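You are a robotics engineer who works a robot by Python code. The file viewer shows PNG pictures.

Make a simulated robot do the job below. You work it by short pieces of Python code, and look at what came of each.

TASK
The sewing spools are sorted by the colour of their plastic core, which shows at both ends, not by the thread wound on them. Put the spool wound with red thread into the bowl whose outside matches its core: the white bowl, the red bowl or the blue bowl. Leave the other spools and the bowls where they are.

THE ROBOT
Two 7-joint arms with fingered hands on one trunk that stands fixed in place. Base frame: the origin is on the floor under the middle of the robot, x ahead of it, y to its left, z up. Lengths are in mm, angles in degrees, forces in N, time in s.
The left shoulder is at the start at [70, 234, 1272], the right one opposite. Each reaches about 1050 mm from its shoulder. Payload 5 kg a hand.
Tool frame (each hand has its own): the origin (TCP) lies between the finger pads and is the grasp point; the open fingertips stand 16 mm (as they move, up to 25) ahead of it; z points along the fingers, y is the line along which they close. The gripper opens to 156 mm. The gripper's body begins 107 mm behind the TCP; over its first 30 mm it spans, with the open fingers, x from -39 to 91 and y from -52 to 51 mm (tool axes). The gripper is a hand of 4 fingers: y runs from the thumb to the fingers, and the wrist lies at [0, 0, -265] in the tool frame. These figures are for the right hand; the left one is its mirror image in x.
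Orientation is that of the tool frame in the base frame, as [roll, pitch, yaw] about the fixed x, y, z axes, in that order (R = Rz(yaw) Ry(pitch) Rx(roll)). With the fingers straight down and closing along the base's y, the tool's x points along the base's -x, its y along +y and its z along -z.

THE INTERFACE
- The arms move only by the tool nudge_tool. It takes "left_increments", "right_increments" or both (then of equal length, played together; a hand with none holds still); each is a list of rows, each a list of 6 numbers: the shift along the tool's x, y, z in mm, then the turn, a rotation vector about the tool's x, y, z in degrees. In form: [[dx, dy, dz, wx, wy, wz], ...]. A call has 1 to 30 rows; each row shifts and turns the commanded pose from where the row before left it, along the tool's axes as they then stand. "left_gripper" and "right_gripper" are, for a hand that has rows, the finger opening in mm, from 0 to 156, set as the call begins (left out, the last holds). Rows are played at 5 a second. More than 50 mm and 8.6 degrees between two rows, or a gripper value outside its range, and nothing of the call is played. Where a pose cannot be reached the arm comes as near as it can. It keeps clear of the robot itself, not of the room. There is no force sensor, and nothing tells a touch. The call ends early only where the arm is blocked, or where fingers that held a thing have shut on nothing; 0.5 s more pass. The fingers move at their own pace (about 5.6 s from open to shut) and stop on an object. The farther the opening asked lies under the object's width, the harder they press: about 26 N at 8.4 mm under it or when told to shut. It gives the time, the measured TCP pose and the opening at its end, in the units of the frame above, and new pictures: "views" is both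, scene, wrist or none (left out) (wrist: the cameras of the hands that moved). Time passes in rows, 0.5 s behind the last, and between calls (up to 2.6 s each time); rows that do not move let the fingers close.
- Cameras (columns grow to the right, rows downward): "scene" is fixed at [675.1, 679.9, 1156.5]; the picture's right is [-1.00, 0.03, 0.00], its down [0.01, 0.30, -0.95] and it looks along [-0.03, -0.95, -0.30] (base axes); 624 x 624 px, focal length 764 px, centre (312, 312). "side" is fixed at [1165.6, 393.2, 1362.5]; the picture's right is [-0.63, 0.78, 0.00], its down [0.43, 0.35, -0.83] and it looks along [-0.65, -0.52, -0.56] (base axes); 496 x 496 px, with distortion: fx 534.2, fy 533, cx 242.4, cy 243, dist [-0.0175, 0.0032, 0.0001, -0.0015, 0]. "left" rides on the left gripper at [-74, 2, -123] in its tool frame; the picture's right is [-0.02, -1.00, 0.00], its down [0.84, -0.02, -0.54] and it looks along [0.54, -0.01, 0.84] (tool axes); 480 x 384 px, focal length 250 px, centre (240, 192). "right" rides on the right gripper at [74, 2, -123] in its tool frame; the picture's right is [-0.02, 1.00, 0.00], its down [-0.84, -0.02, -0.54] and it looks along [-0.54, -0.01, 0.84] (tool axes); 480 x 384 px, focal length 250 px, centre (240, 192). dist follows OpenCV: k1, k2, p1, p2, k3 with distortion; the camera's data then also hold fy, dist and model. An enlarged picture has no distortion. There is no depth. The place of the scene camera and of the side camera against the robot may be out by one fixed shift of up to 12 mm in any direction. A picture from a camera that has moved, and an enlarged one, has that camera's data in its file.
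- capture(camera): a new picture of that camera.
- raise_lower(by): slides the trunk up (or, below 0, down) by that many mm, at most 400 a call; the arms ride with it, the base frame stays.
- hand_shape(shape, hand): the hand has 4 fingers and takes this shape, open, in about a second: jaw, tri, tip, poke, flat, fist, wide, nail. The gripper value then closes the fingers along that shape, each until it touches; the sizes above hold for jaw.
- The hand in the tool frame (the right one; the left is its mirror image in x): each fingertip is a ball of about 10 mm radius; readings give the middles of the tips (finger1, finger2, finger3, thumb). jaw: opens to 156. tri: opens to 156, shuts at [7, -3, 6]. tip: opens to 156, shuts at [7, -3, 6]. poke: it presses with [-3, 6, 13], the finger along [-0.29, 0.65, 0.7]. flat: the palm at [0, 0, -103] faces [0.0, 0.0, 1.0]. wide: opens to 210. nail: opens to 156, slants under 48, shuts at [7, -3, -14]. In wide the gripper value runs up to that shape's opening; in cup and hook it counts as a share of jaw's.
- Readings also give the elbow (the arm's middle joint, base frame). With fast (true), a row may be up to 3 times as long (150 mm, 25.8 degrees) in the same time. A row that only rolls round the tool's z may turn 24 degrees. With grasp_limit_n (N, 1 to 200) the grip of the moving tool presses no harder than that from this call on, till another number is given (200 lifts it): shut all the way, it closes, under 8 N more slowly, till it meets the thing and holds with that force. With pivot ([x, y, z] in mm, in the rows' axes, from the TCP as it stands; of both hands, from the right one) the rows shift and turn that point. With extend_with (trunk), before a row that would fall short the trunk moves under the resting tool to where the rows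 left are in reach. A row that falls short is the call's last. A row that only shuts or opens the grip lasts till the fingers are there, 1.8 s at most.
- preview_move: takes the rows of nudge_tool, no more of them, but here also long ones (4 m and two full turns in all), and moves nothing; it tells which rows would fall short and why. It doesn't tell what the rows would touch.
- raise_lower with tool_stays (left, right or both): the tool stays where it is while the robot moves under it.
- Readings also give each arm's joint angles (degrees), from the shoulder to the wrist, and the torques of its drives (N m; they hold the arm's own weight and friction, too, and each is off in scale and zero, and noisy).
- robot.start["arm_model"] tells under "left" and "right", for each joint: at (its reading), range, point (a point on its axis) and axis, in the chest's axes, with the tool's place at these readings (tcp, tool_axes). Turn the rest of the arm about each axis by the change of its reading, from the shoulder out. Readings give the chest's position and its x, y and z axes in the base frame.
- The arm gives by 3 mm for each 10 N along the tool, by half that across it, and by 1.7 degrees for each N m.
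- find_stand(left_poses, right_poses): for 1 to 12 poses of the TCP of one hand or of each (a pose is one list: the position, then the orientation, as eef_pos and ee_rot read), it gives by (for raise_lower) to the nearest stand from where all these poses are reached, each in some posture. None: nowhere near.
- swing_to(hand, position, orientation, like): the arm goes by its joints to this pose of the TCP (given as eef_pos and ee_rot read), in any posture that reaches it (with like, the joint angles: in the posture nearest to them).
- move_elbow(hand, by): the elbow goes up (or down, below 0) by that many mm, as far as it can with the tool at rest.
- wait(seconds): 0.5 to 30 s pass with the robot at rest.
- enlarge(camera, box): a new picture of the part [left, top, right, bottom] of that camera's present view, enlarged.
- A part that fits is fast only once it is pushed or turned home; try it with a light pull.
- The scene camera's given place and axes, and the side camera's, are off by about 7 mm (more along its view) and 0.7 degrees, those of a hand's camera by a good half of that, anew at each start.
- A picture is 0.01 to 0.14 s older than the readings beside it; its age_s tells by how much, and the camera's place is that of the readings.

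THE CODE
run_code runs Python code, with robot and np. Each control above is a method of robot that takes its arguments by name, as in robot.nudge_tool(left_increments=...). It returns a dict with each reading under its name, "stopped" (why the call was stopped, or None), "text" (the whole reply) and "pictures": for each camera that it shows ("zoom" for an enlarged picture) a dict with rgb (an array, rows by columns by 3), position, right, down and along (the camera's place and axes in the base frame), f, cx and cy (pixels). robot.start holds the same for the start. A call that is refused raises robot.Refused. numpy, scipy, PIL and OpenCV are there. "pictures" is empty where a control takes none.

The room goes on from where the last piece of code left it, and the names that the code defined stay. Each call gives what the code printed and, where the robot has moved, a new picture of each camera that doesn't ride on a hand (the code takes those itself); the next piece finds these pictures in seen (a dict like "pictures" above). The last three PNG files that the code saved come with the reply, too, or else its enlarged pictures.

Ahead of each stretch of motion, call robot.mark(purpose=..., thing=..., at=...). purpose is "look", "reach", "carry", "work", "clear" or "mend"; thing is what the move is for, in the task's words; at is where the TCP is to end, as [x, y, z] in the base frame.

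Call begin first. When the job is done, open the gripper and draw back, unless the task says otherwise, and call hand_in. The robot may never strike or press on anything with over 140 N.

Request:
begin()

```text
The code runs in /workdir/runs/start0.
clock: 0.0
left_eef_pos: [619.2, 230.3, 1097.2]
left_ee_rot: [-180.0, 0.0, 180.0]
left_finger_gap: 155.9
left_shape: jaw
left_fingertips: [[-22.3, 88.6, 5.7], [21.7, 87.6, 6.5], [21.7, -87.2, 6.1], [-21.9, -87.8, 6.6]]
left_joint angles: [69.6, 48.3, -50.6, 89.7, -104.7, 113.1, -56.3]
left_joint torques: [37.99, 1.18, 11.88, 4.78, 1.15, 0.17, -0.06]
left_elbow: [311.3, 478.6, 1202.8]
right_eef_pos: [655.9, -298.0, 1051.0]
right_ee_rot: [180.0, 0.0, -179.9]
right_finger_gap: 156.0
right_shape: jaw
right_fingertips: [[22.0, 86.7, 6.0], [-21.8, 87.5, 5.1], [-21.4, -87.0, 5.9], [22.2, -87.6, 4.9]]
right_joint angles: [56.8, 47.5, -42.7, 101.6, 71.1, -114.1, -49.2]
right_joint torques: [25.78, 4.59, 16.38, 4.85, -1.03, -0.17, -0.04]
right_elbow: [295.6, -477.7, 1151.5]
trunk travel left (down, up): [-658.0, 282.0]
chest position: [0.3, -0.3, 1271.2]
chest axes: [[1.0, -0.0002, -0.0002], [0.0002, 1.0, 0.0], [0.0002, 0.0, 1.0]]
at 0 s; pictures: scene, side
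```

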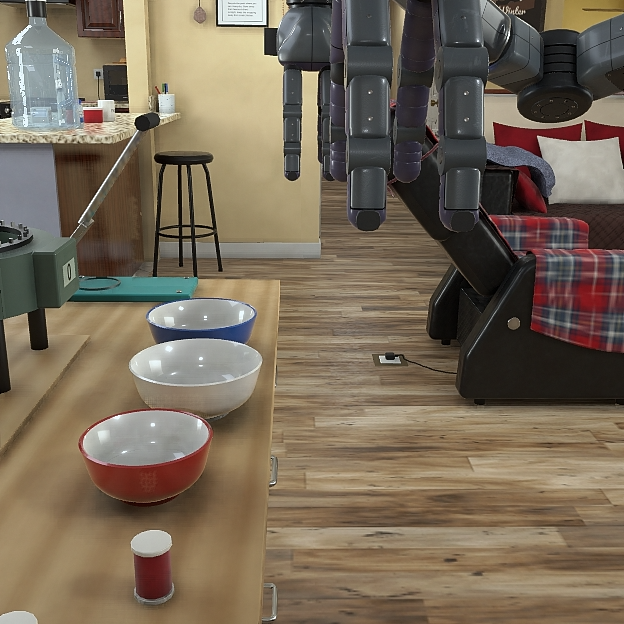

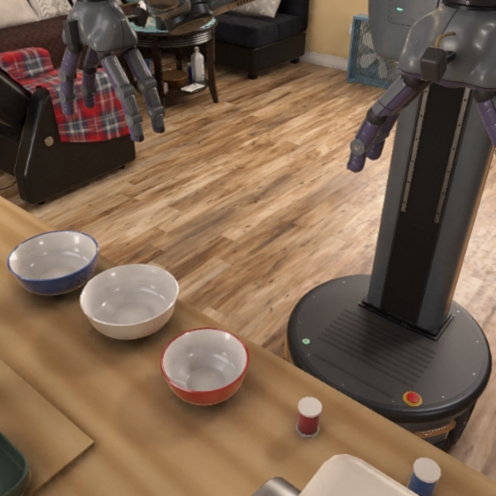

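```python
from PIL import Image
print(robot.start.keys())
print(robot.start['arm_model'])
P=robot.start['pictures']
for k,v in P.items():
    print(k,{a:b for a,b in v.items() if a!='rgb'})
z1=robot.enlarge(camera='scene',box=[100,510,210,620])
z2=robot.enlarge(camera='side',box=[265,375,355,465])
l=robot.capture(camera='left')
Image.fromarray(z1['pictures']['zoom']['rgb']).save('z1.png')
Image.fromarray(z2['pictures']['zoom']['rgb']).save('z2.png')
Image.fromarray(l['pictures']['left']['rgb']).save('l.png')
for z in (z1['pictures']['zoom'],z2['pictures']['zoom'],l['pictures']['left']):
    print({a:(b if a!='rgb' else b.shape) for a,b in z.items()})
```

```text
dict_keys(['stopped', 'text', 'clock', 'left_eef_pos', 'left_ee_rot', 'left_finger_gap', 'left_shape', 'left_fingertips', 'left_joint angles', 'left_joint torques', 'left_elbow', 'right_eef_pos', 'right_ee_rot', 'right_finger_gap', 'right_shape', 'right_fingertips', 'right_joint angles', 'right_joint torques', 'right_elbow', 'trunk travel left (down, up)', 'chest position', 'chest axes', 'pictures', 'arm_model'])
{'left': {'at': [69.63, 48.3, -50.65, 89.72, -104.71, 113.09, -56.25], 'range': [[-66.0, 170.0], [-23.0, 147.0], [-147.0, 147.0], [2.0, 144.0], [-164.0, 164.0], [-115.0, 115.0], [-172.0, 172.0]], 'point': [[69.8, 157.0, 0.1], [69.8, 233.6, 0.1], [135.5, 312.3, -24.3], [313.9, 479.1, -68.3], [437.7, 434.6, -22.9], [619.9, 231.4, 89.8], [619.9, 231.4, 34.8]], 'axis': [[0.0, -1.0, 0.0], [0.348, 0.0, 0.9375], [-0.6237, -0.7466, 0.2315], [0.1747, -0.4218, -0.8897], [-0.7649, 0.5108, -0.3924], [0.5553, 0.8317, 0.0002], [-0.0003, 0.0, 1.0]], 'slides': [False, False, False, False, False, False, False], 'tcp': [620.0, 231.4, -174.8], 'tool_axes': [[-1.0, -0.0003, -0.0003], [-0.0003, 1.0, 0.0], [0.0003, 0.0, -1.0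]]}, 'right': {'at': [56.75, 47.48, -42.71, 101.56, 71.14, -114.07, -49.22], 'range': [[-66.0, 170.0], [-23.0, 147.0], [-147.0, 147.0], [2.0, 144.0], [-164.0, 164.0], [-115.0, 115.0], [-172.0, 172.0]], 'point': [[69.8, -157.0, 0.1], [69.8, -233.6, 0.1], [129.4, -311.3, -39.0], [295.4, -477.5, -118.9], [412.4, -417.5, -73.4], [655.3, -297.3, 43.8], [655.3, -297.4, -11.2]], 'axis': [[0.0, -1.0, 0.0], [-0.5481, 0.0, -0.8364], [0.5653, -0.7371, -0.3704], [-0.0811, -0.4966, 0.8642], [0.691, 0.5969, 0.4078], [0.6535, -0.7569, 0.0006], [0.0003, -0.0005, -1.0]], 'slides': [False, False, False, False, False, False, False], 'tcp': [655.4, -297.5, -220.8], 'tool_axes': [[-1.0, -0.0004, -0.0003], [-0.0004, 1.0, -0.0005], [0.0003, -0.0005, -1.0]]}}
scene {'position': array([ 675.1,  679.9, 1156.5]), 'right': array([-0.9995,  0.0329,  0.    ]), 'down': array([ 0.0099,  0.299 , -0.9542]), 'along': array([-0.0314, -0.9537, -0.2992]), 'f': 764.5, 'cx': 312.0, 'cy': 312.0, 'age_s': 0.102}
right {'position': array([ 580.9, -296. , 1174.7]), 'right': array([ 2.230e-02,  9.997e-01, -3.000e-04]), 'down': array([ 0.8379, -0.0186,  0.5454]), 'along': array([ 0.5453, -0.0124, -0.8382]), 'f': 250.1, 'cx': 240.0, 'cy': 192.0, 'age_s': 0.073}
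left {'position': array([ 694.8,  234.5, 1221.3]), 'right': array([ 2.370e-02, -9.997e-01, -2.000e-04]), 'down': array([-0.8385, -0.02  ,  0.5445]), 'along': array([-0.5443, -0.0128, -0.8387]), 'f': 250.1, 'cx': 240.0, 'cy': 192.0, 'age_s': 0.092}
side {'position': array([1165.6,  393.2, 1362.5]), 'right': array([-0.6274,  0.7787,  0.    ]), 'down': array([ 0.4343,  0.3499, -0.8301]), 'along': array([-0.6464, -0.5207, -0.5577]), 'f': 534.2, 'cx': 242.4, 'cy': 243.0, 'fy': 533.0, 'dist': array([-0.0175,  0.0032,  0.0001, -0.0015,  0.    ]), 'model': 'radial', 'age_s': 0.096}
{'position': array([ 675.1,  679.9, 1156.5]), 'right': array([-0.9995,  0.0329,  0.    ]), 'down': array([ 0.0099,  0.299 , -0.9542]), 'along': array([-0.0314, -0.9537, -0.2992]), 'f': 4337.0, 'cx': 1202.6, 'cy': -1123.2, 'age_s': 0.102, 'rgb': (624, 624, 3)}
{'position': array([1165.6,  393.2, 1362.5]), 'right': array([-0.6274,  0.7787,  0.    ]), 'down': array([ 0.4343,  0.3499, -0.8301]), 'along': array([-0.6464, -0.5207, -0.5577]), 'f': 2912.7, 'cx': -122.8, 'cy': -722.4, 'age_s': 0.096, 'rgb': (496, 496, 3)}
{'position': array([ 694.8,  234.5, 1221.3]), 'right': array([ 2.370e-02, -9.997e-01, -2.000e-04]), 'down': array([-0.8385, -0.02  ,  0.5445]), 'along': array([-0.5443, -0.0128, -0.8387]), 'f': 250.1, 'cx': 240.0, 'cy': 192.0, 'age_s': 0.092, 'rgb': (384, 480, 3)}
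at 0 s; pictures: z1.png, z2.png, l.png
```

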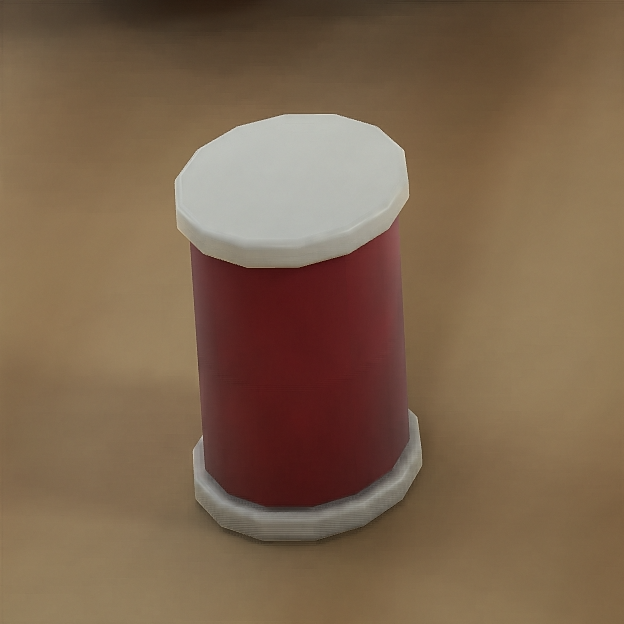

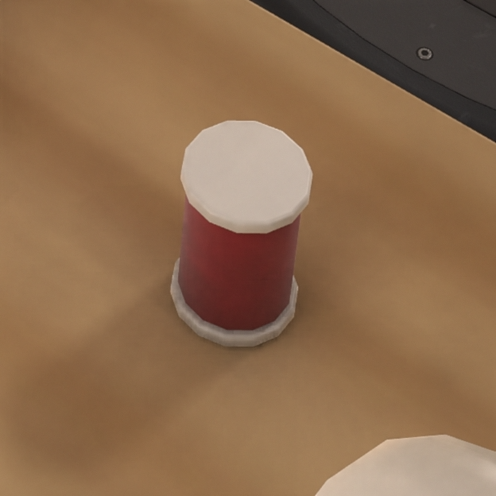

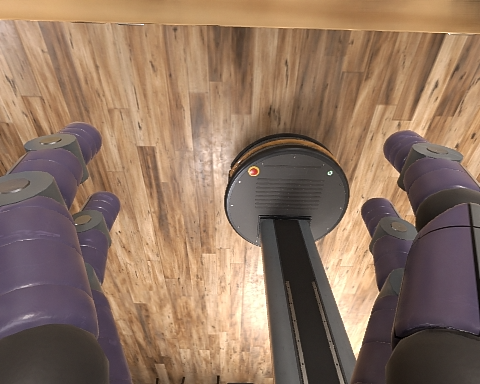

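```python
Z1=z1['pictures']['zoom'];Z2=z2['pictures']['zoom']
r=robot.capture(camera='right')['pictures']['right']
Image.fromarray(r['rgb']).resize((960,768),Image.LANCZOS).save('r.png')
Z3=robot.enlarge(camera='side',box=[236,236,496,496])['pictures']['zoom']
Image.fromarray(Z3['rgb']).resize((992,992),Image.LANCZOS).save('z3.png')
Z4=robot.enlarge(camera='scene',box=[0,280,344,624])['pictures']['zoom']
Image.fromarray(Z4['rgb']).save('z4.png')
import cv2
def ray(c,u,v):
    if 'dist' in c:
        K=np.array([[c['f'],0,c['cx']],[0,c['fy'],c['cy']],[0,0,1]])
        x,y=cv2.undistortPoints(np.array([[[u,v]]],float),K,np.array(c['dist']))[0,0]
    else:
        x=(u-c['cx'])/c['f'];y=(v-c['cy'])/c['f']
    d=c['along']+x*c['right']+y*c['down']
    return np.array(c['position'],float),d/np.linalg.norm(d)
def tri(*rs):
    A=np.zeros((3,3));b=np.zeros(3)
    for p,d in rs:
        M=np.eye(3)-np.outer(d,d);A+=M;b+=M@p
    X=np.linalg.solve(A,b)
    return X,[np.linalg.norm(np.cross(X-p,d)) for p,d in rs]
def onz(c,u,v,z):
    p,d=ray(c,u,v);return p+d*(z-p[2])/d[2]
def proj(c,X):
    q=np.array(X,float)-c['position'];w=q@c['along']
    return np.array([c['cx']+c['f']*(q@c['right'])/w,c['cy']+c.get('fy',c['f'])*(q@c['down'])/w])
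top=tri(ray(Z1,291,181),ray(Z2,246,172));print(top)
bot=tri(ray(Z1,308,470),ray(Z2,234,295));print(bot)
for c,w in((Z1,233),(Z2,131)):
    print(w*((top[0]-c['position'])@c['along'])/c['f'])
```

```text
(array([776.6818726 , 187.07998659, 826.53592951]), [np.float64(1.8221935652142405), np.float64(1.822193565214152)])
(array([776.82258848, 187.62184878, 782.75394709]), [np.float64(2.201014907541209), np.float64(2.2010149075410514)])
30.382836068622098
29.577230581491452
at 0 s; pictures: r.png, z3.png, z4.png
```

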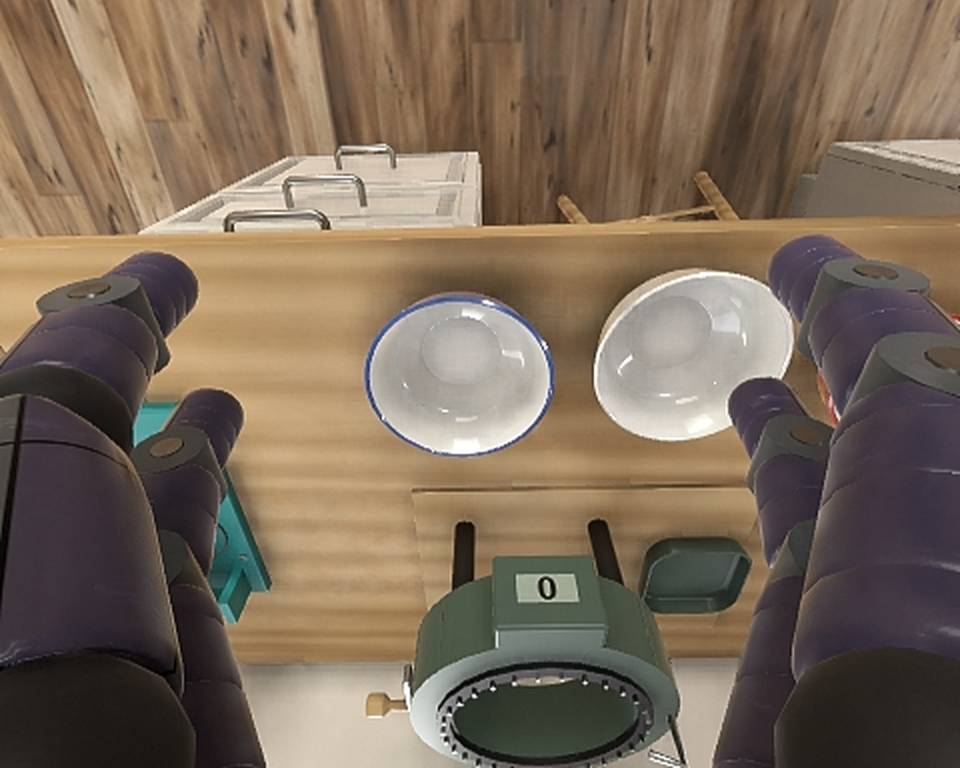

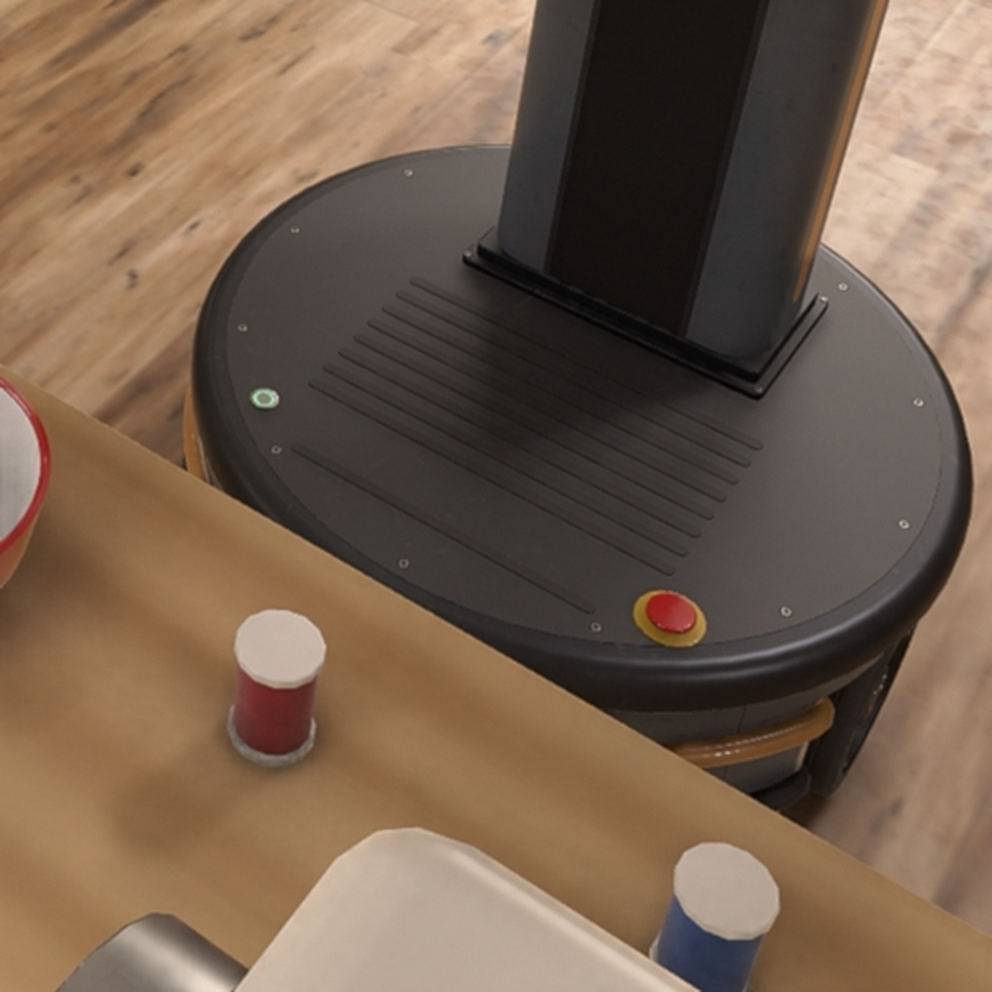

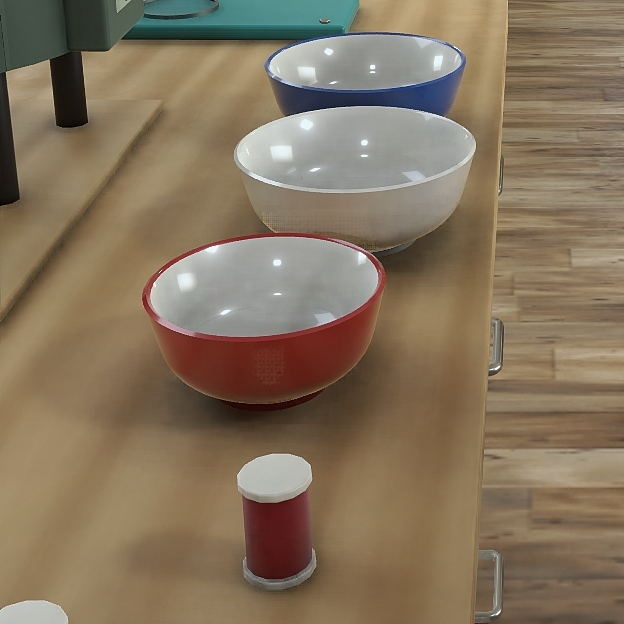

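```python
Z5=robot.enlarge(camera='scene',box=[120,305,270,455])['pictures']['zoom']
Z6=robot.enlarge(camera='side',box=[70,240,190,360])['pictures']['zoom']
Z7=robot.enlarge(camera='right',box=[280,120,420,232])['pictures']['zoom']
for n,z in (('z5',Z5),('z6',Z6),('z7',Z7)):
    Image.fromarray(z['rgb']).save(n+'.png')
S=P['scene'];D=P['side']
print('blue spool',onz(D,426,469,826.5), onz(S,15,622,826.5))
for z in (800,850,900,950,1000,1050,1100):
    X=onz(D,345,455,z);print(z,X,proj(S,X), onz(D,278,477,z), onz(D,410,495,z))
```

```text
blue spool [766.80159455 333.31076739 826.5       ] [848.68437215 273.37071551 826.5       ]
800 [789.71079088 247.28723196 800.        ] [121.06145    626.24517868] [862.70621103 201.76652751 800.        ] [788.7633825  329.41425601 800.        ]
850 [823.12316502 260.25725579 850.        ] [ 58.21470017 576.29589523] [889.63010339 218.78283617 850.        ] [822.25997072 335.08409992 850.        ]
900 [856.53553917 273.22727961 900.        ] [-12.40515757 520.16870806] [916.55399574 235.79914484 900.        ] [855.75655894 340.75394383 900.        ]
950 [889.94791331 286.19730344 950.        ] [-92.33529262 456.64190703] [943.47788809 252.8154535  950.        ] [889.25314717 346.42378774 950.        ]
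1000 [ 923.36028746  299.16732726 1000.        ] [-183.54678737  384.14891707] [ 970.40178044  269.83176217 1000.        ] [ 922.74973539  352.09363165 1000.        ]
1050 [ 956.7726616   312.13735109 1050.        ] [-288.60936876  300.6473729 ] [ 997.3256728   286.84807084 1050.        ] [ 956.24632361  357.76347556 1050.        ]
1100 [ 990.18503574  325.10737492 1100.        ] [-410.93735314  203.42364722] [1024.24956515  303.8643795  1100.        ] [ 989.74291183  363.43331947 1100.        ]
at 0 s; pictures: z5.png, z6.png, z7.png
```

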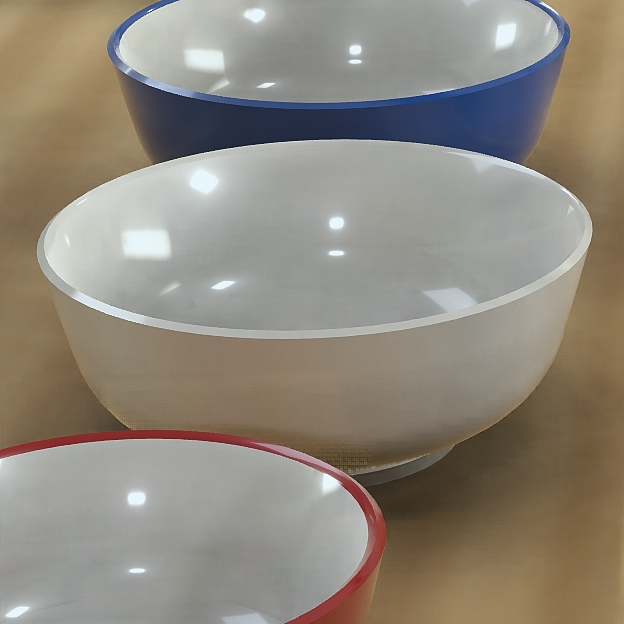

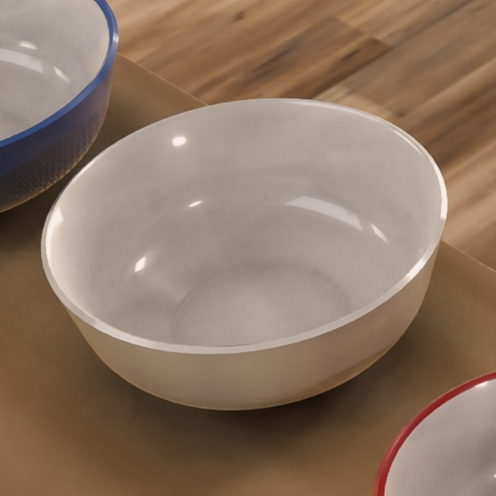

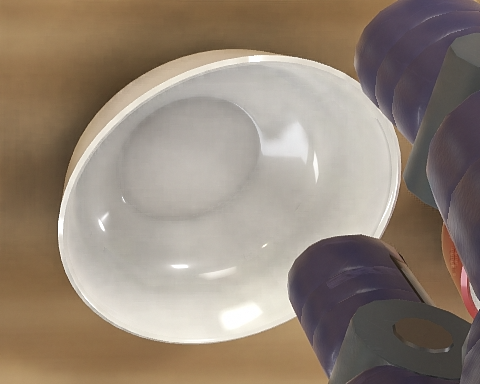

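```python
from scipy.optimize import least_squares
from scipy.spatial.transform import Rotation as Rot
obs={'scene':(Z5,[(37,250),(592,228),(330,139),(300,338),(130,319),(480,313),(500,160)]),
'side':(Z6,[(41,250),(447,205),(270,98),(200,353),(100,328),(380,303),(150,125),(400,128)]),
'right':(Z7,[(59,235),(185,344),(401,160),(260,55),(130,85),(100,316)])}
def res(p,keys):
    o=[]
    for k in keys:
        c,pts=obs[k]
        for u,v in pts:
            X=onz(c,u,v,p[2]);o.append(np.hypot(X[0]-p[0],X[1]-p[1])-p[3])
    return o
for keys in (['scene','side'],['scene','right'],['side','right'],list(obs)):
    s=least_squares(res,[775,-120,835,70],args=(keys,));print(keys,s.x.round(1),np.abs(s.fun).max().round(1))
print('floor of bowl',tri(ray(Z7,190,158),ray(Z6,262,315)))
print('red bowl',tri(ray(S,146,438),ray(D,205,359)))
def Rm(rpy): return Rot.from_euler('xyz',rpy,degrees=True).as_matrix()
def rpy(R): return Rot.from_matrix(R).as_euler('xyz',degrees=True)
R0=Rm([180,0,180])
def ori(lean,yaw): return Rot.from_euler('z',yaw,degrees=True).as_matrix()@Rot.from_euler('y',-lean,degrees=True).as_matrix()@R0
for lean in (0,10,15,20,25):
  for yaw in (0,-25):
    R=ori(lean,yaw)
    print(lean,yaw,R[:,2].round(2),robot.find_stand(left_poses=[[777,187,815,*rpy(ori(lean,0))],[775,-125,822,*rpy(R)],[775,-125,920,*rpy(R)]])['text'])
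```

```text
['scene', 'side'] [ 778.3 -140.8  842.4   74.6] 3.0
['scene', 'right'] [ 780.5 -138.9  843.    75.3] 3.7
['side', 'right'] [ 779.5 -139.5  845.    74.4] 4.5
['scene', 'side', 'right'] [ 779.3 -139.5  843.2   74.8] 3.7
floor of bowl (array([ 778.78839524, -139.11674275,  795.81848983]), [np.float64(0.23363874275455127), np.float64(0.2336387427546653)])
red bowl (array([805.72733324,  39.5305916 , 837.14547644]), [np.float64(1.4182232400375185), np.float64(1.4182232400375308)])
0 0 [ 0.  0. -1.] by: None
0 -25 [ 0.  0. -1.] by: None
10 0 [ 0.17  0.   -0.98] by: None
10 -25 [ 0.16 -0.07 -0.98] by: None
15 0 [ 0.26  0.   -0.97] by: -100.0
15 -25 [ 0.23 -0.11 -0.97] by: -100.0
20 0 [ 0.34  0.   -0.94] by: -100.0
20 -25 [ 0.31 -0.14 -0.94] by: -100.0
25 0 [ 0.42  0.   -0.91] by: -100.0
25 -25 [ 0.38 -0.18 -0.91] by: -100.0
at 0 s; pictures: scene, side
```

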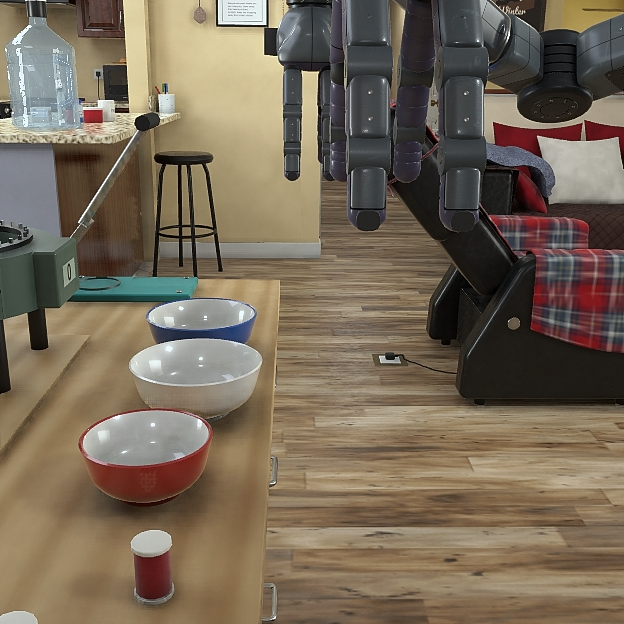

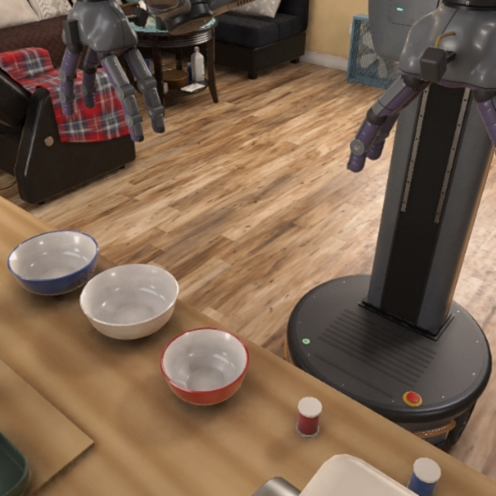

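```python
from scipy.spatial.transform import Slerp
def rows_from(p,R,poses):
    rows=[];p=np.array(p,float)
    for q,Q in poses:
        q=np.array(q,float)
        rows.append([*map(float,R.T@(q-p)),*map(float,Rot.from_matrix(R.T@Q).as_rotvec(degrees=True))]);p=q;R=Q
    return rows
def line(p,R,q,Q,n,ease=False):
    s=Slerp([0,1],Rot.from_matrix([R,Q]));o=[]
    for i in range(1,n+1):
        t=i/n
        if ease: t=0.5*t+0.5*(3*t*t-2*t**3)
        o.append((np.array(p)*(1-t)+np.array(q)*t,s(min(t,1)).as_matrix()))
    return o
p0=np.array(robot.start['left_eef_pos']);Rs=Rm(robot.start['left_ee_rot'])
for lean,y1,y2 in ((15,0,-25),(20,0,-25),(25,0,-25),(30,0,-30),(20,0,-45)):
    Ra=ori(lean,y1);Rb=ori(lean,y2)
    way=[([755,187,890],Ra),([777,187,812],Ra),([777,187,920],Ra),([779,-139,920],Rb),([779,-139,825],Rb)]
    r=robot.preview_move(left_increments=rows_from(p0,Rs,way));print(lean,y1,y2,r['text'],'\n')
```

```text
15 0 -25 every row is in reach
left fingertips at the last pose, as now bent (base frame): [[838.0, -68.0, 825.0], [799.0, -50.0, 813.0], [725.0, -209.0, 813.0], [764.0, -227.0, 825.0]] 

20 0 -25 every row is in reach
left fingertips at the last pose, as now bent (base frame): [[838.0, -68.0, 827.0], [800.0, -50.0, 812.0], [726.0, -210.0, 812.0], [764.0, -227.0, 827.0]] 

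25 0 -25 every row is in reach
left fingertips at the last pose, as now bent (base frame): [[838.0, -68.0, 829.0], [801.0, -51.0, 810.0], [727.0, -210.0, 810.0], [763.0, -227.0, 829.0]] 

30 0 -30 every row is in reach
left fingertips at the last pose, as now bent (base frame): [[843.0, -73.0, 831.0], [810.0, -54.0, 809.0], [722.0, -206.0, 809.0], [755.0, -225.0, 831.0]] 

20 0 -45 every row is in reach
left fingertips at the last pose, as now bent (base frame): [[858.0, -92.0, 827.0], [829.0, -62.0, 812.0], [705.0, -187.0, 812.0], [734.0, -216.0, 827.0]]
at 0 s; pictures: scene, side
```

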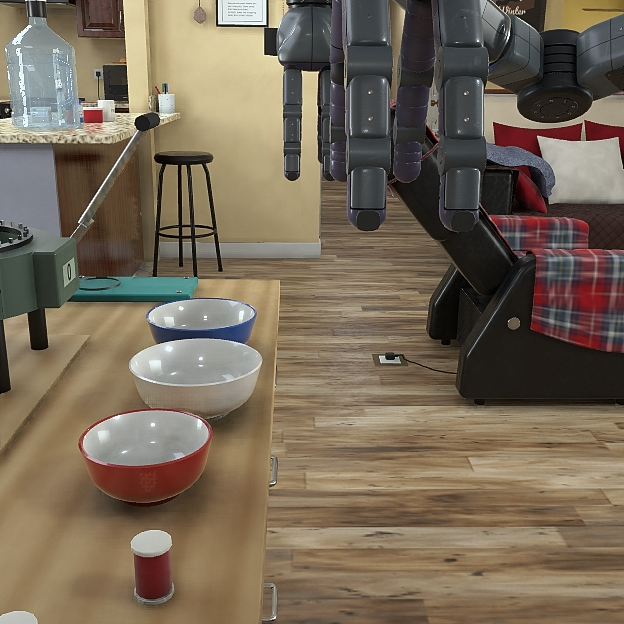

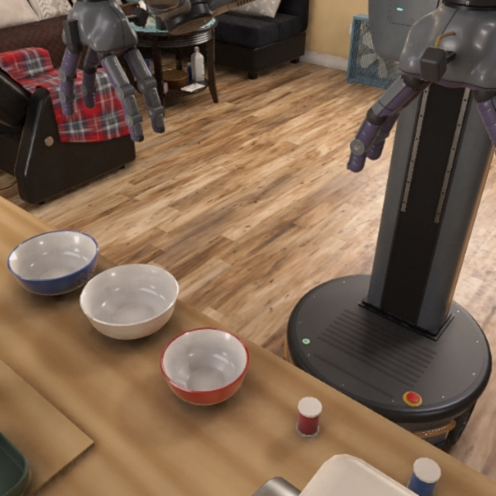

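```python
robot.mark(purpose='reach',thing='the spool wound with red thread',at=[777,187,815])
r=robot.hand_shape(shape='tri',hand='left');print(r['text'])
l=robot.capture(camera='left')['pictures']['left']
Image.fromarray(l['rgb']).resize((960,768),Image.LANCZOS).save('l.png')
```

```text
clock: 0.9
left_eef_pos: [619.2, 230.5, 1097.1]
left_ee_rot: [-180.0, 0.0, 180.0]
left_finger_gap: 155.9
left_shape: tri
left_fingertips: [[-22.3, 88.6, 5.7], [21.7, 87.6, 6.5], [21.7, -87.2, 6.1], [-21.9, -87.8, 6.6]]
left_joint angles: [69.6, 48.3, -50.6, 89.7, -104.7, 113.1, -56.3]
left_joint torques: [37.38, 1.44, 11.55, 4.76, 1.19, 0.08, -0.04]
left_elbow: [311.3, 478.6, 1202.8]
right_eef_pos: [655.9, -297.8, 1051.0]
right_ee_rot: [180.0, 0.0, -179.9]
right_finger_gap: 156.0
right_shape: jaw
right_fingertips: [[22.0, 86.7, 6.0], [-21.8, 87.5, 5.1], [-21.4, -87.0, 5.9], [22.2, -87.6, 4.9]]
right_joint angles: [56.7, 47.5, -42.7, 101.6, 71.1, -114.1, -49.2]
right_joint torques: [24.66, 4.99, 16.84, 5.45, -0.97, -0.42, -0.16]
right_elbow: [296.3, -475.6, 1149.9]
trunk travel left (down, up): [-658.0, 282.0]
chest position: [0.3, -0.3, 1271.2]
chest axes: [[1.0, 0.0001, -0.0002], [-0.0001, 1.0, 0.0], [0.0002, 0.0, 1.0]]
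at 1 s; pictures: scene, side, l.png
```

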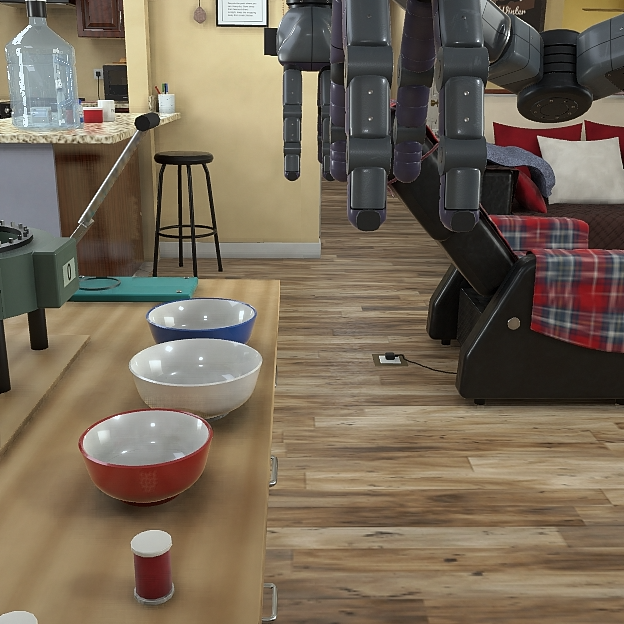

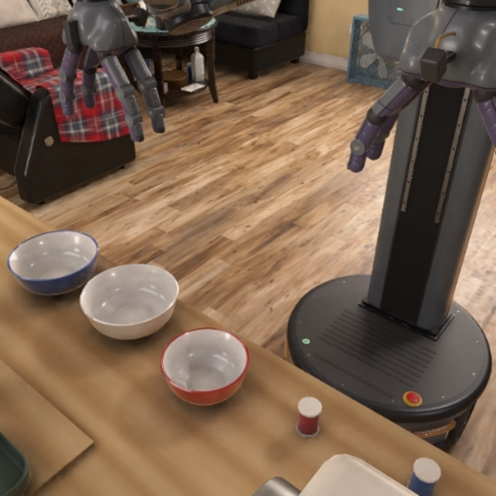

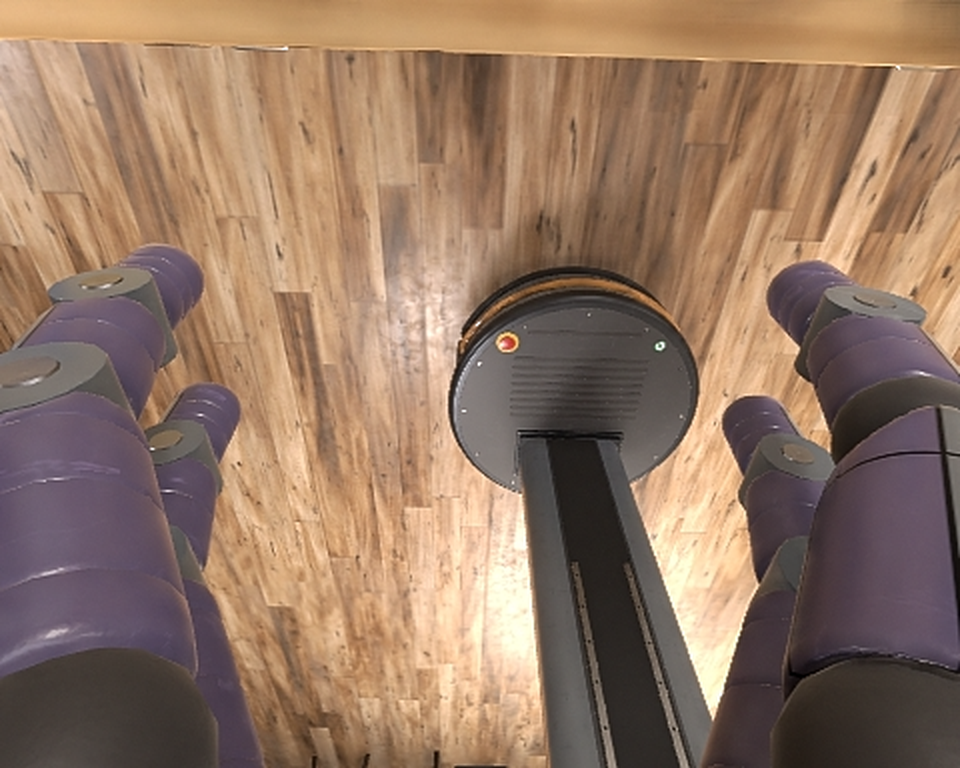

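```python
Ra=ori(20,0)
cur_p=np.array(r['left_eef_pos']);cur_R=Rm(r['left_ee_rot'])
def go(poses,**kw):
    global cur_p,cur_R,last
    rows=rows_from(cur_p,cur_R,poses)
    last=robot.nudge_tool(left_increments=rows,**kw)
    cur_p,cur_R=np.array(poses[-1][0],float),poses[-1][1]
    for k in ('stopped','clock','left_eef_pos','left_ee_rot','left_finger_gap','left_fingertips','left_joint angles','left_joint torques','left_elbow','chest position'): print(k,last[k])
    return last
robot.mark(purpose='reach',thing='the spool wound with red thread',at=[740,187,900])
r=go(line(cur_p,cur_R,[740,187,900],Ra,14,True),left_gripper=64,views='wrist')
L1=robot.capture(camera='left')['pictures']['left']
Image.fromarray(L1['rgb']).resize((960,768),Image.LANCZOS).save('l.png')
```

```text
stopped None
clock 4.2
left_eef_pos [741.6, 187.2, 899.4]
left_ee_rot [179.8, 19.7, -180.0]
left_finger_gap 63.6
left_fingertips [[-22.2, 41.6, 6.5], [22.2, 41.0, 7.0], [21.6, -40.9, 7.1], [-22.3, -42.4, 5.7]]
left_joint angles [62.8, 43.5, -65.6, 82.2, -121.4, 75.8, -54.5]
left_joint torques [39.36, 0.71, 12.48, 6.3, 0.62, -0.49, 0.0]
left_elbow [319.1, 454.2, 1156.9]
chest position [0.5, -1.3, 1272.4]
at 4 s; pictures: scene, side, l.png
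```

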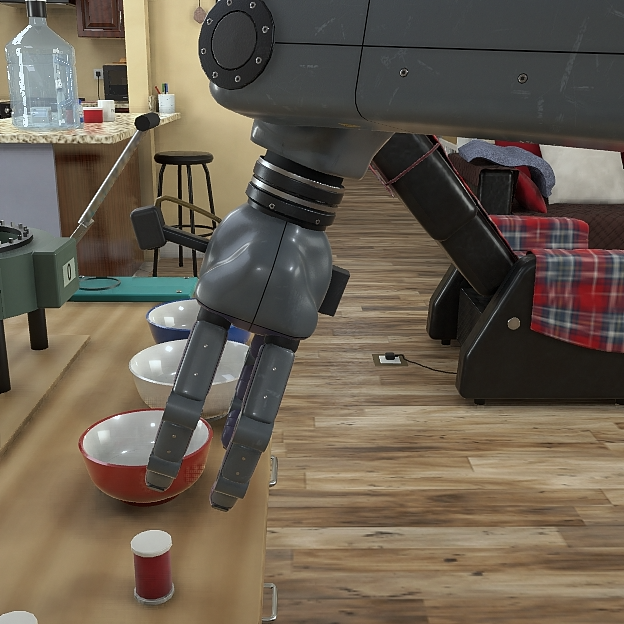

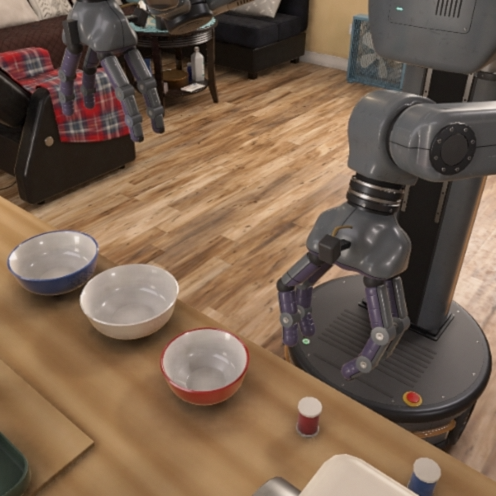

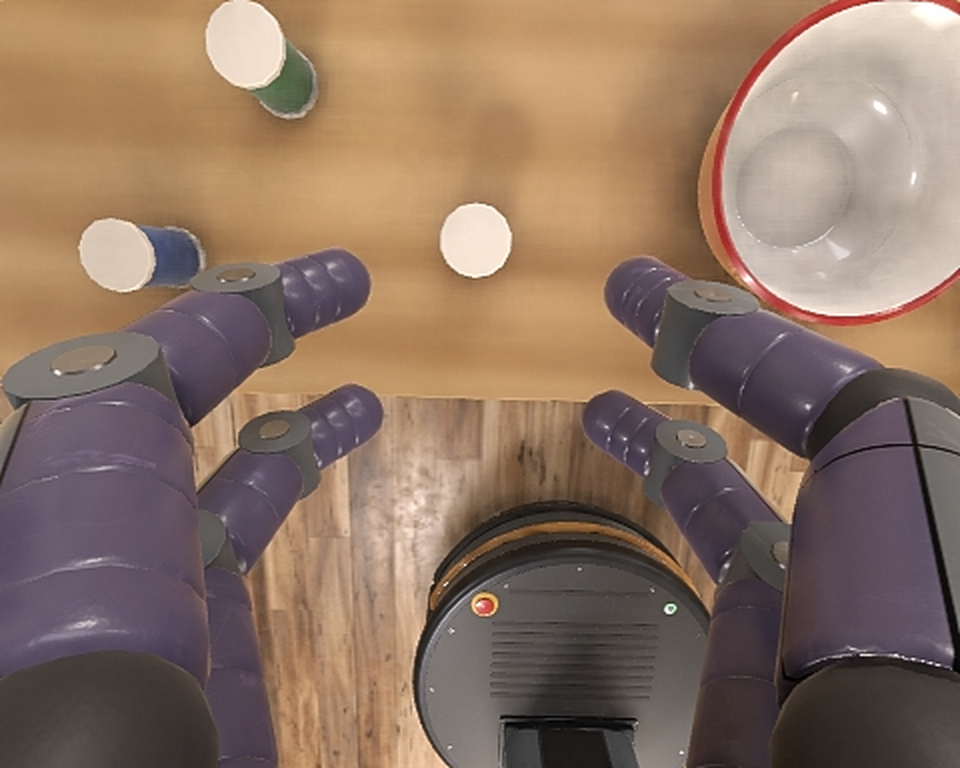

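```python
from PIL import ImageDraw
def tips(r):
    R=Rm(r['left_ee_rot']);return np.array(r['left_eef_pos'])+np.array(r['left_fingertips'])@R.T
def show(c,name,pts,rad=10,k=1):
    im=Image.fromarray(c['rgb']);im=im.resize((im.width*k,im.height*k),Image.LANCZOS);d=ImageDraw.Draw(im)
    for X in pts:
        u,v=proj(c,X)*k;q=rad*k*c['f']/((np.array(X)-c['position'])@c['along'])
        d.ellipse([u-q,v-q,u+q,v+q],outline=(0,255,0));d.ellipse([u-2,v-2,u+2,v+2],fill=(0,255,0))
    im.save(name)
T=tips(r);print(T)
print(onz(L1,238,120,826.5))
print(tri(ray(L1,238,120),ray(Z1,291,181),ray(Z2,246,172)))
print(tri(ray(L1,238,120),ray(Z1,291,181)),tri(ray(L1,238,120),ray(Z2,246,172)))
A=robot.enlarge(camera='scene',box=[90,410,300,620])['pictures']['zoom']
B=robot.enlarge(camera='side',box=[255,285,415,445])['pictures']['zoom']
C=robot.enlarge(camera='left',box=[130,75,350,251])['pictures']['zoom']
show(A,'a.png',T);show(B,'b.png',T,k=2);show(C,'c.png',T,k=2)
```

```text
[[764.64280195 228.82243579 900.90070545]
 [723.01076237 228.22418477 885.46097176]
 [723.70572428 146.3250328  885.29993074]
 [764.56611573 144.82015503 901.4115338 ]]
[779.19673012 190.37421325 826.5       ]
(array([777.82757922, 189.05456812, 828.17083836]), [np.float64(1.8352943956210435), np.float64(1.815919740917254), np.float64(2.7413526574964675)])
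(array([778.24216574, 190.20795812, 826.78352447]), [np.float64(0.9538597474042178), np.float64(0.9538597474041661)]) (array([779.36226283, 189.33710975, 833.43906604]), [np.float64(1.1162232075775804), np.float64(1.1162232075775653)])
at 4 s; pictures: a.png, b.png, c.png
```

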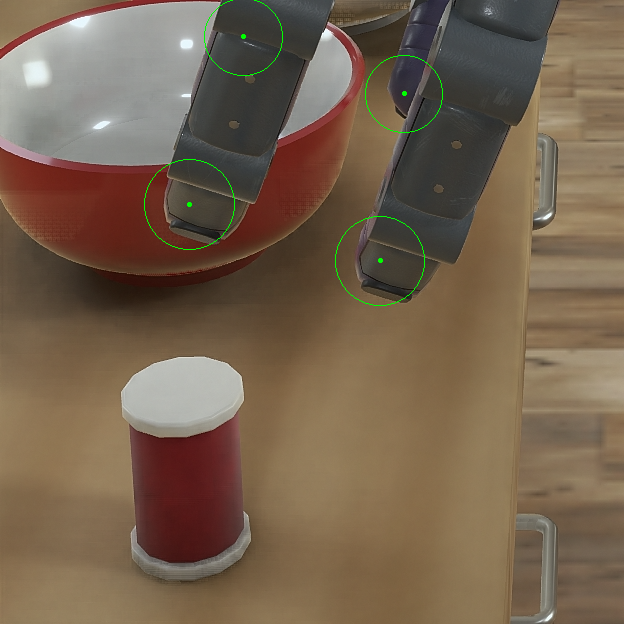

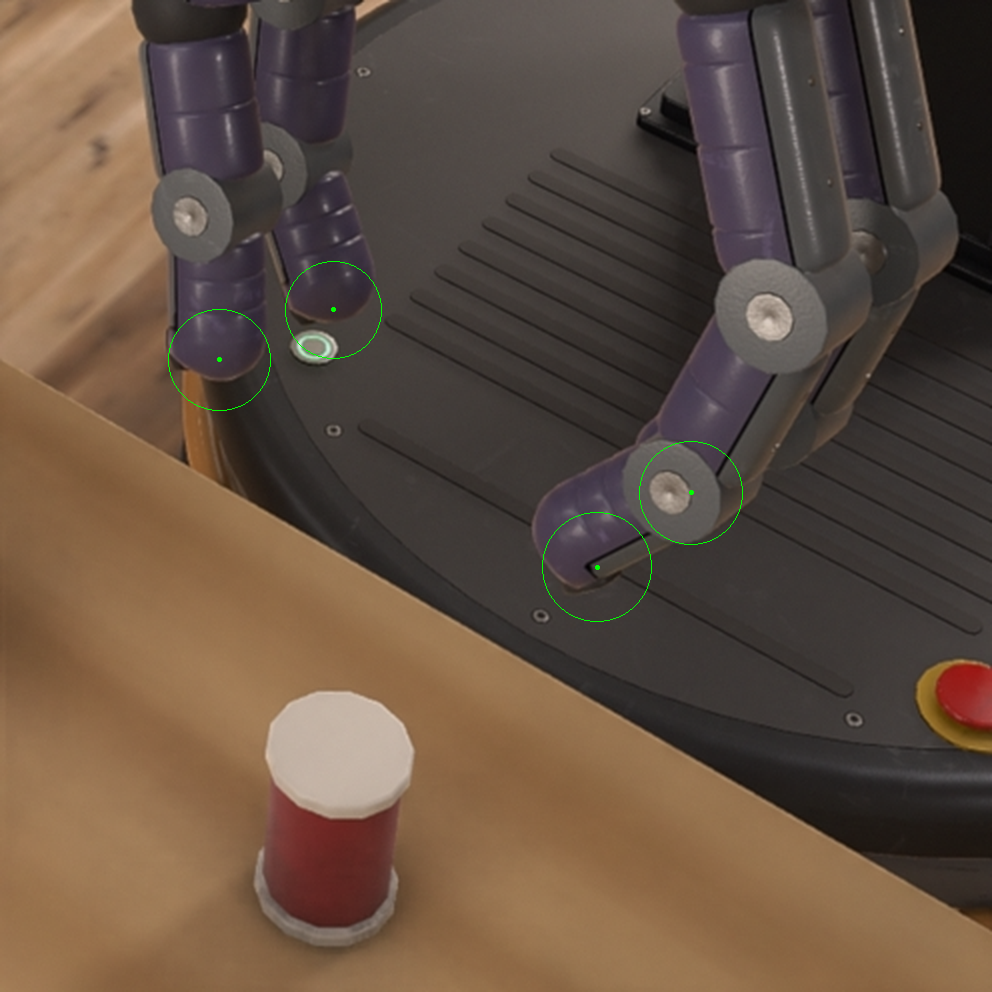

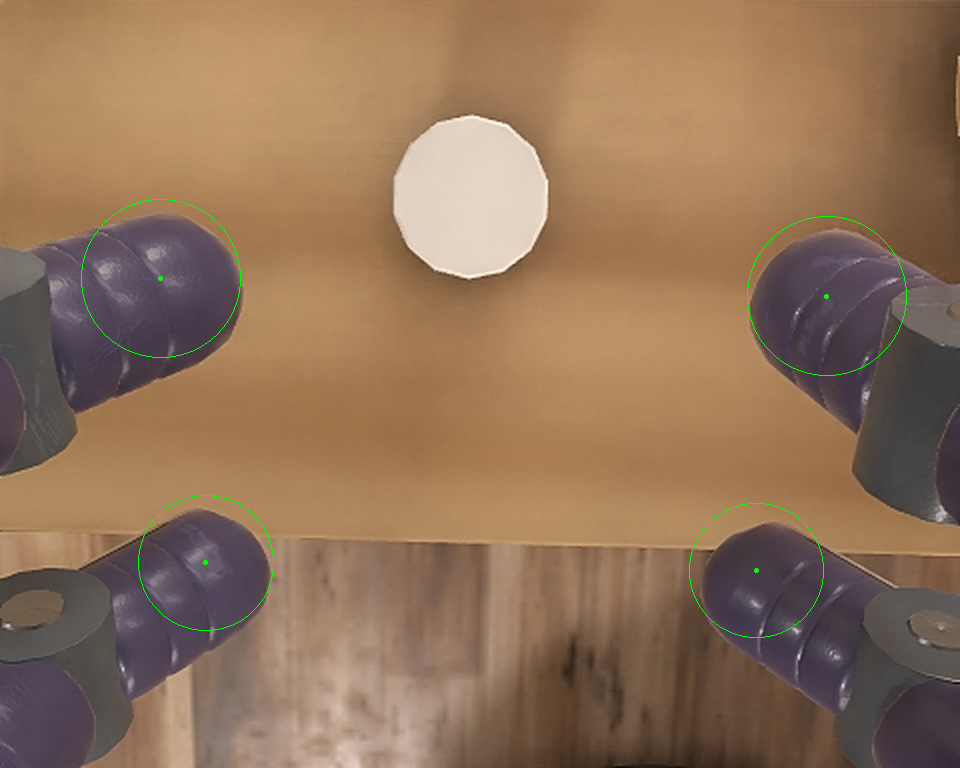

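```python
cur_p=np.array(r['left_eef_pos'])
G=np.array([780,190,811.]);gt=np.array([22,0,6.5])
pg=G-Ra@gt;print(pg)
robot.mark(purpose='reach',thing='the spool wound with red thread',at=[float(x) for x in pg])
r=go(line(cur_p,cur_R,pg,Ra,7,True),left_gripper=46)
T=tips(r);print(T)
A=robot.enlarge(camera='scene',box=[60,464,220,624])['pictures']['zoom']
B=robot.enlarge(camera='side',box=[225,335,385,495])['pictures']['zoom']
C=robot.enlarge(camera='left',box=[130,100,350,276])['pictures']['zoom']
show(A,'a.png',T);show(B,'b.png',T,k=2);show(C,'c.png',T,k=2)
```

```text
[798.45010673 190.         824.63244519]
stopped None
clock 6.1
left_eef_pos [798.9, 190.4, 823.6]
left_ee_rot [179.9, 20.0, -179.9]
left_finger_gap 45.8
left_fingertips [[-22.3, 31.5, 6.2], [22.7, 31.6, 5.6], [21.9, -32.3, 6.1], [-22.0, -32.7, 6.5]]
left_joint angles [61.3, 33.9, -66.9, 63.3, -123.0, 66.9, -62.0]
left_joint torques [42.42, 0.88, 10.94, 6.97, 0.84, -0.64, -0.03]
left_elbow [346.7, 404.6, 1138.0]
chest position [0.7, -1.3, 1272.4]
[[821.90183181 221.95096686 825.45262609]
 [779.41028442 221.97575785 810.62569837]
 [780.48271596 158.07850226 810.32466827]
 [821.87290251 157.75143997 824.96282006]]
at 6 s; pictures: scene, side, a.png, b.png, c.png
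```

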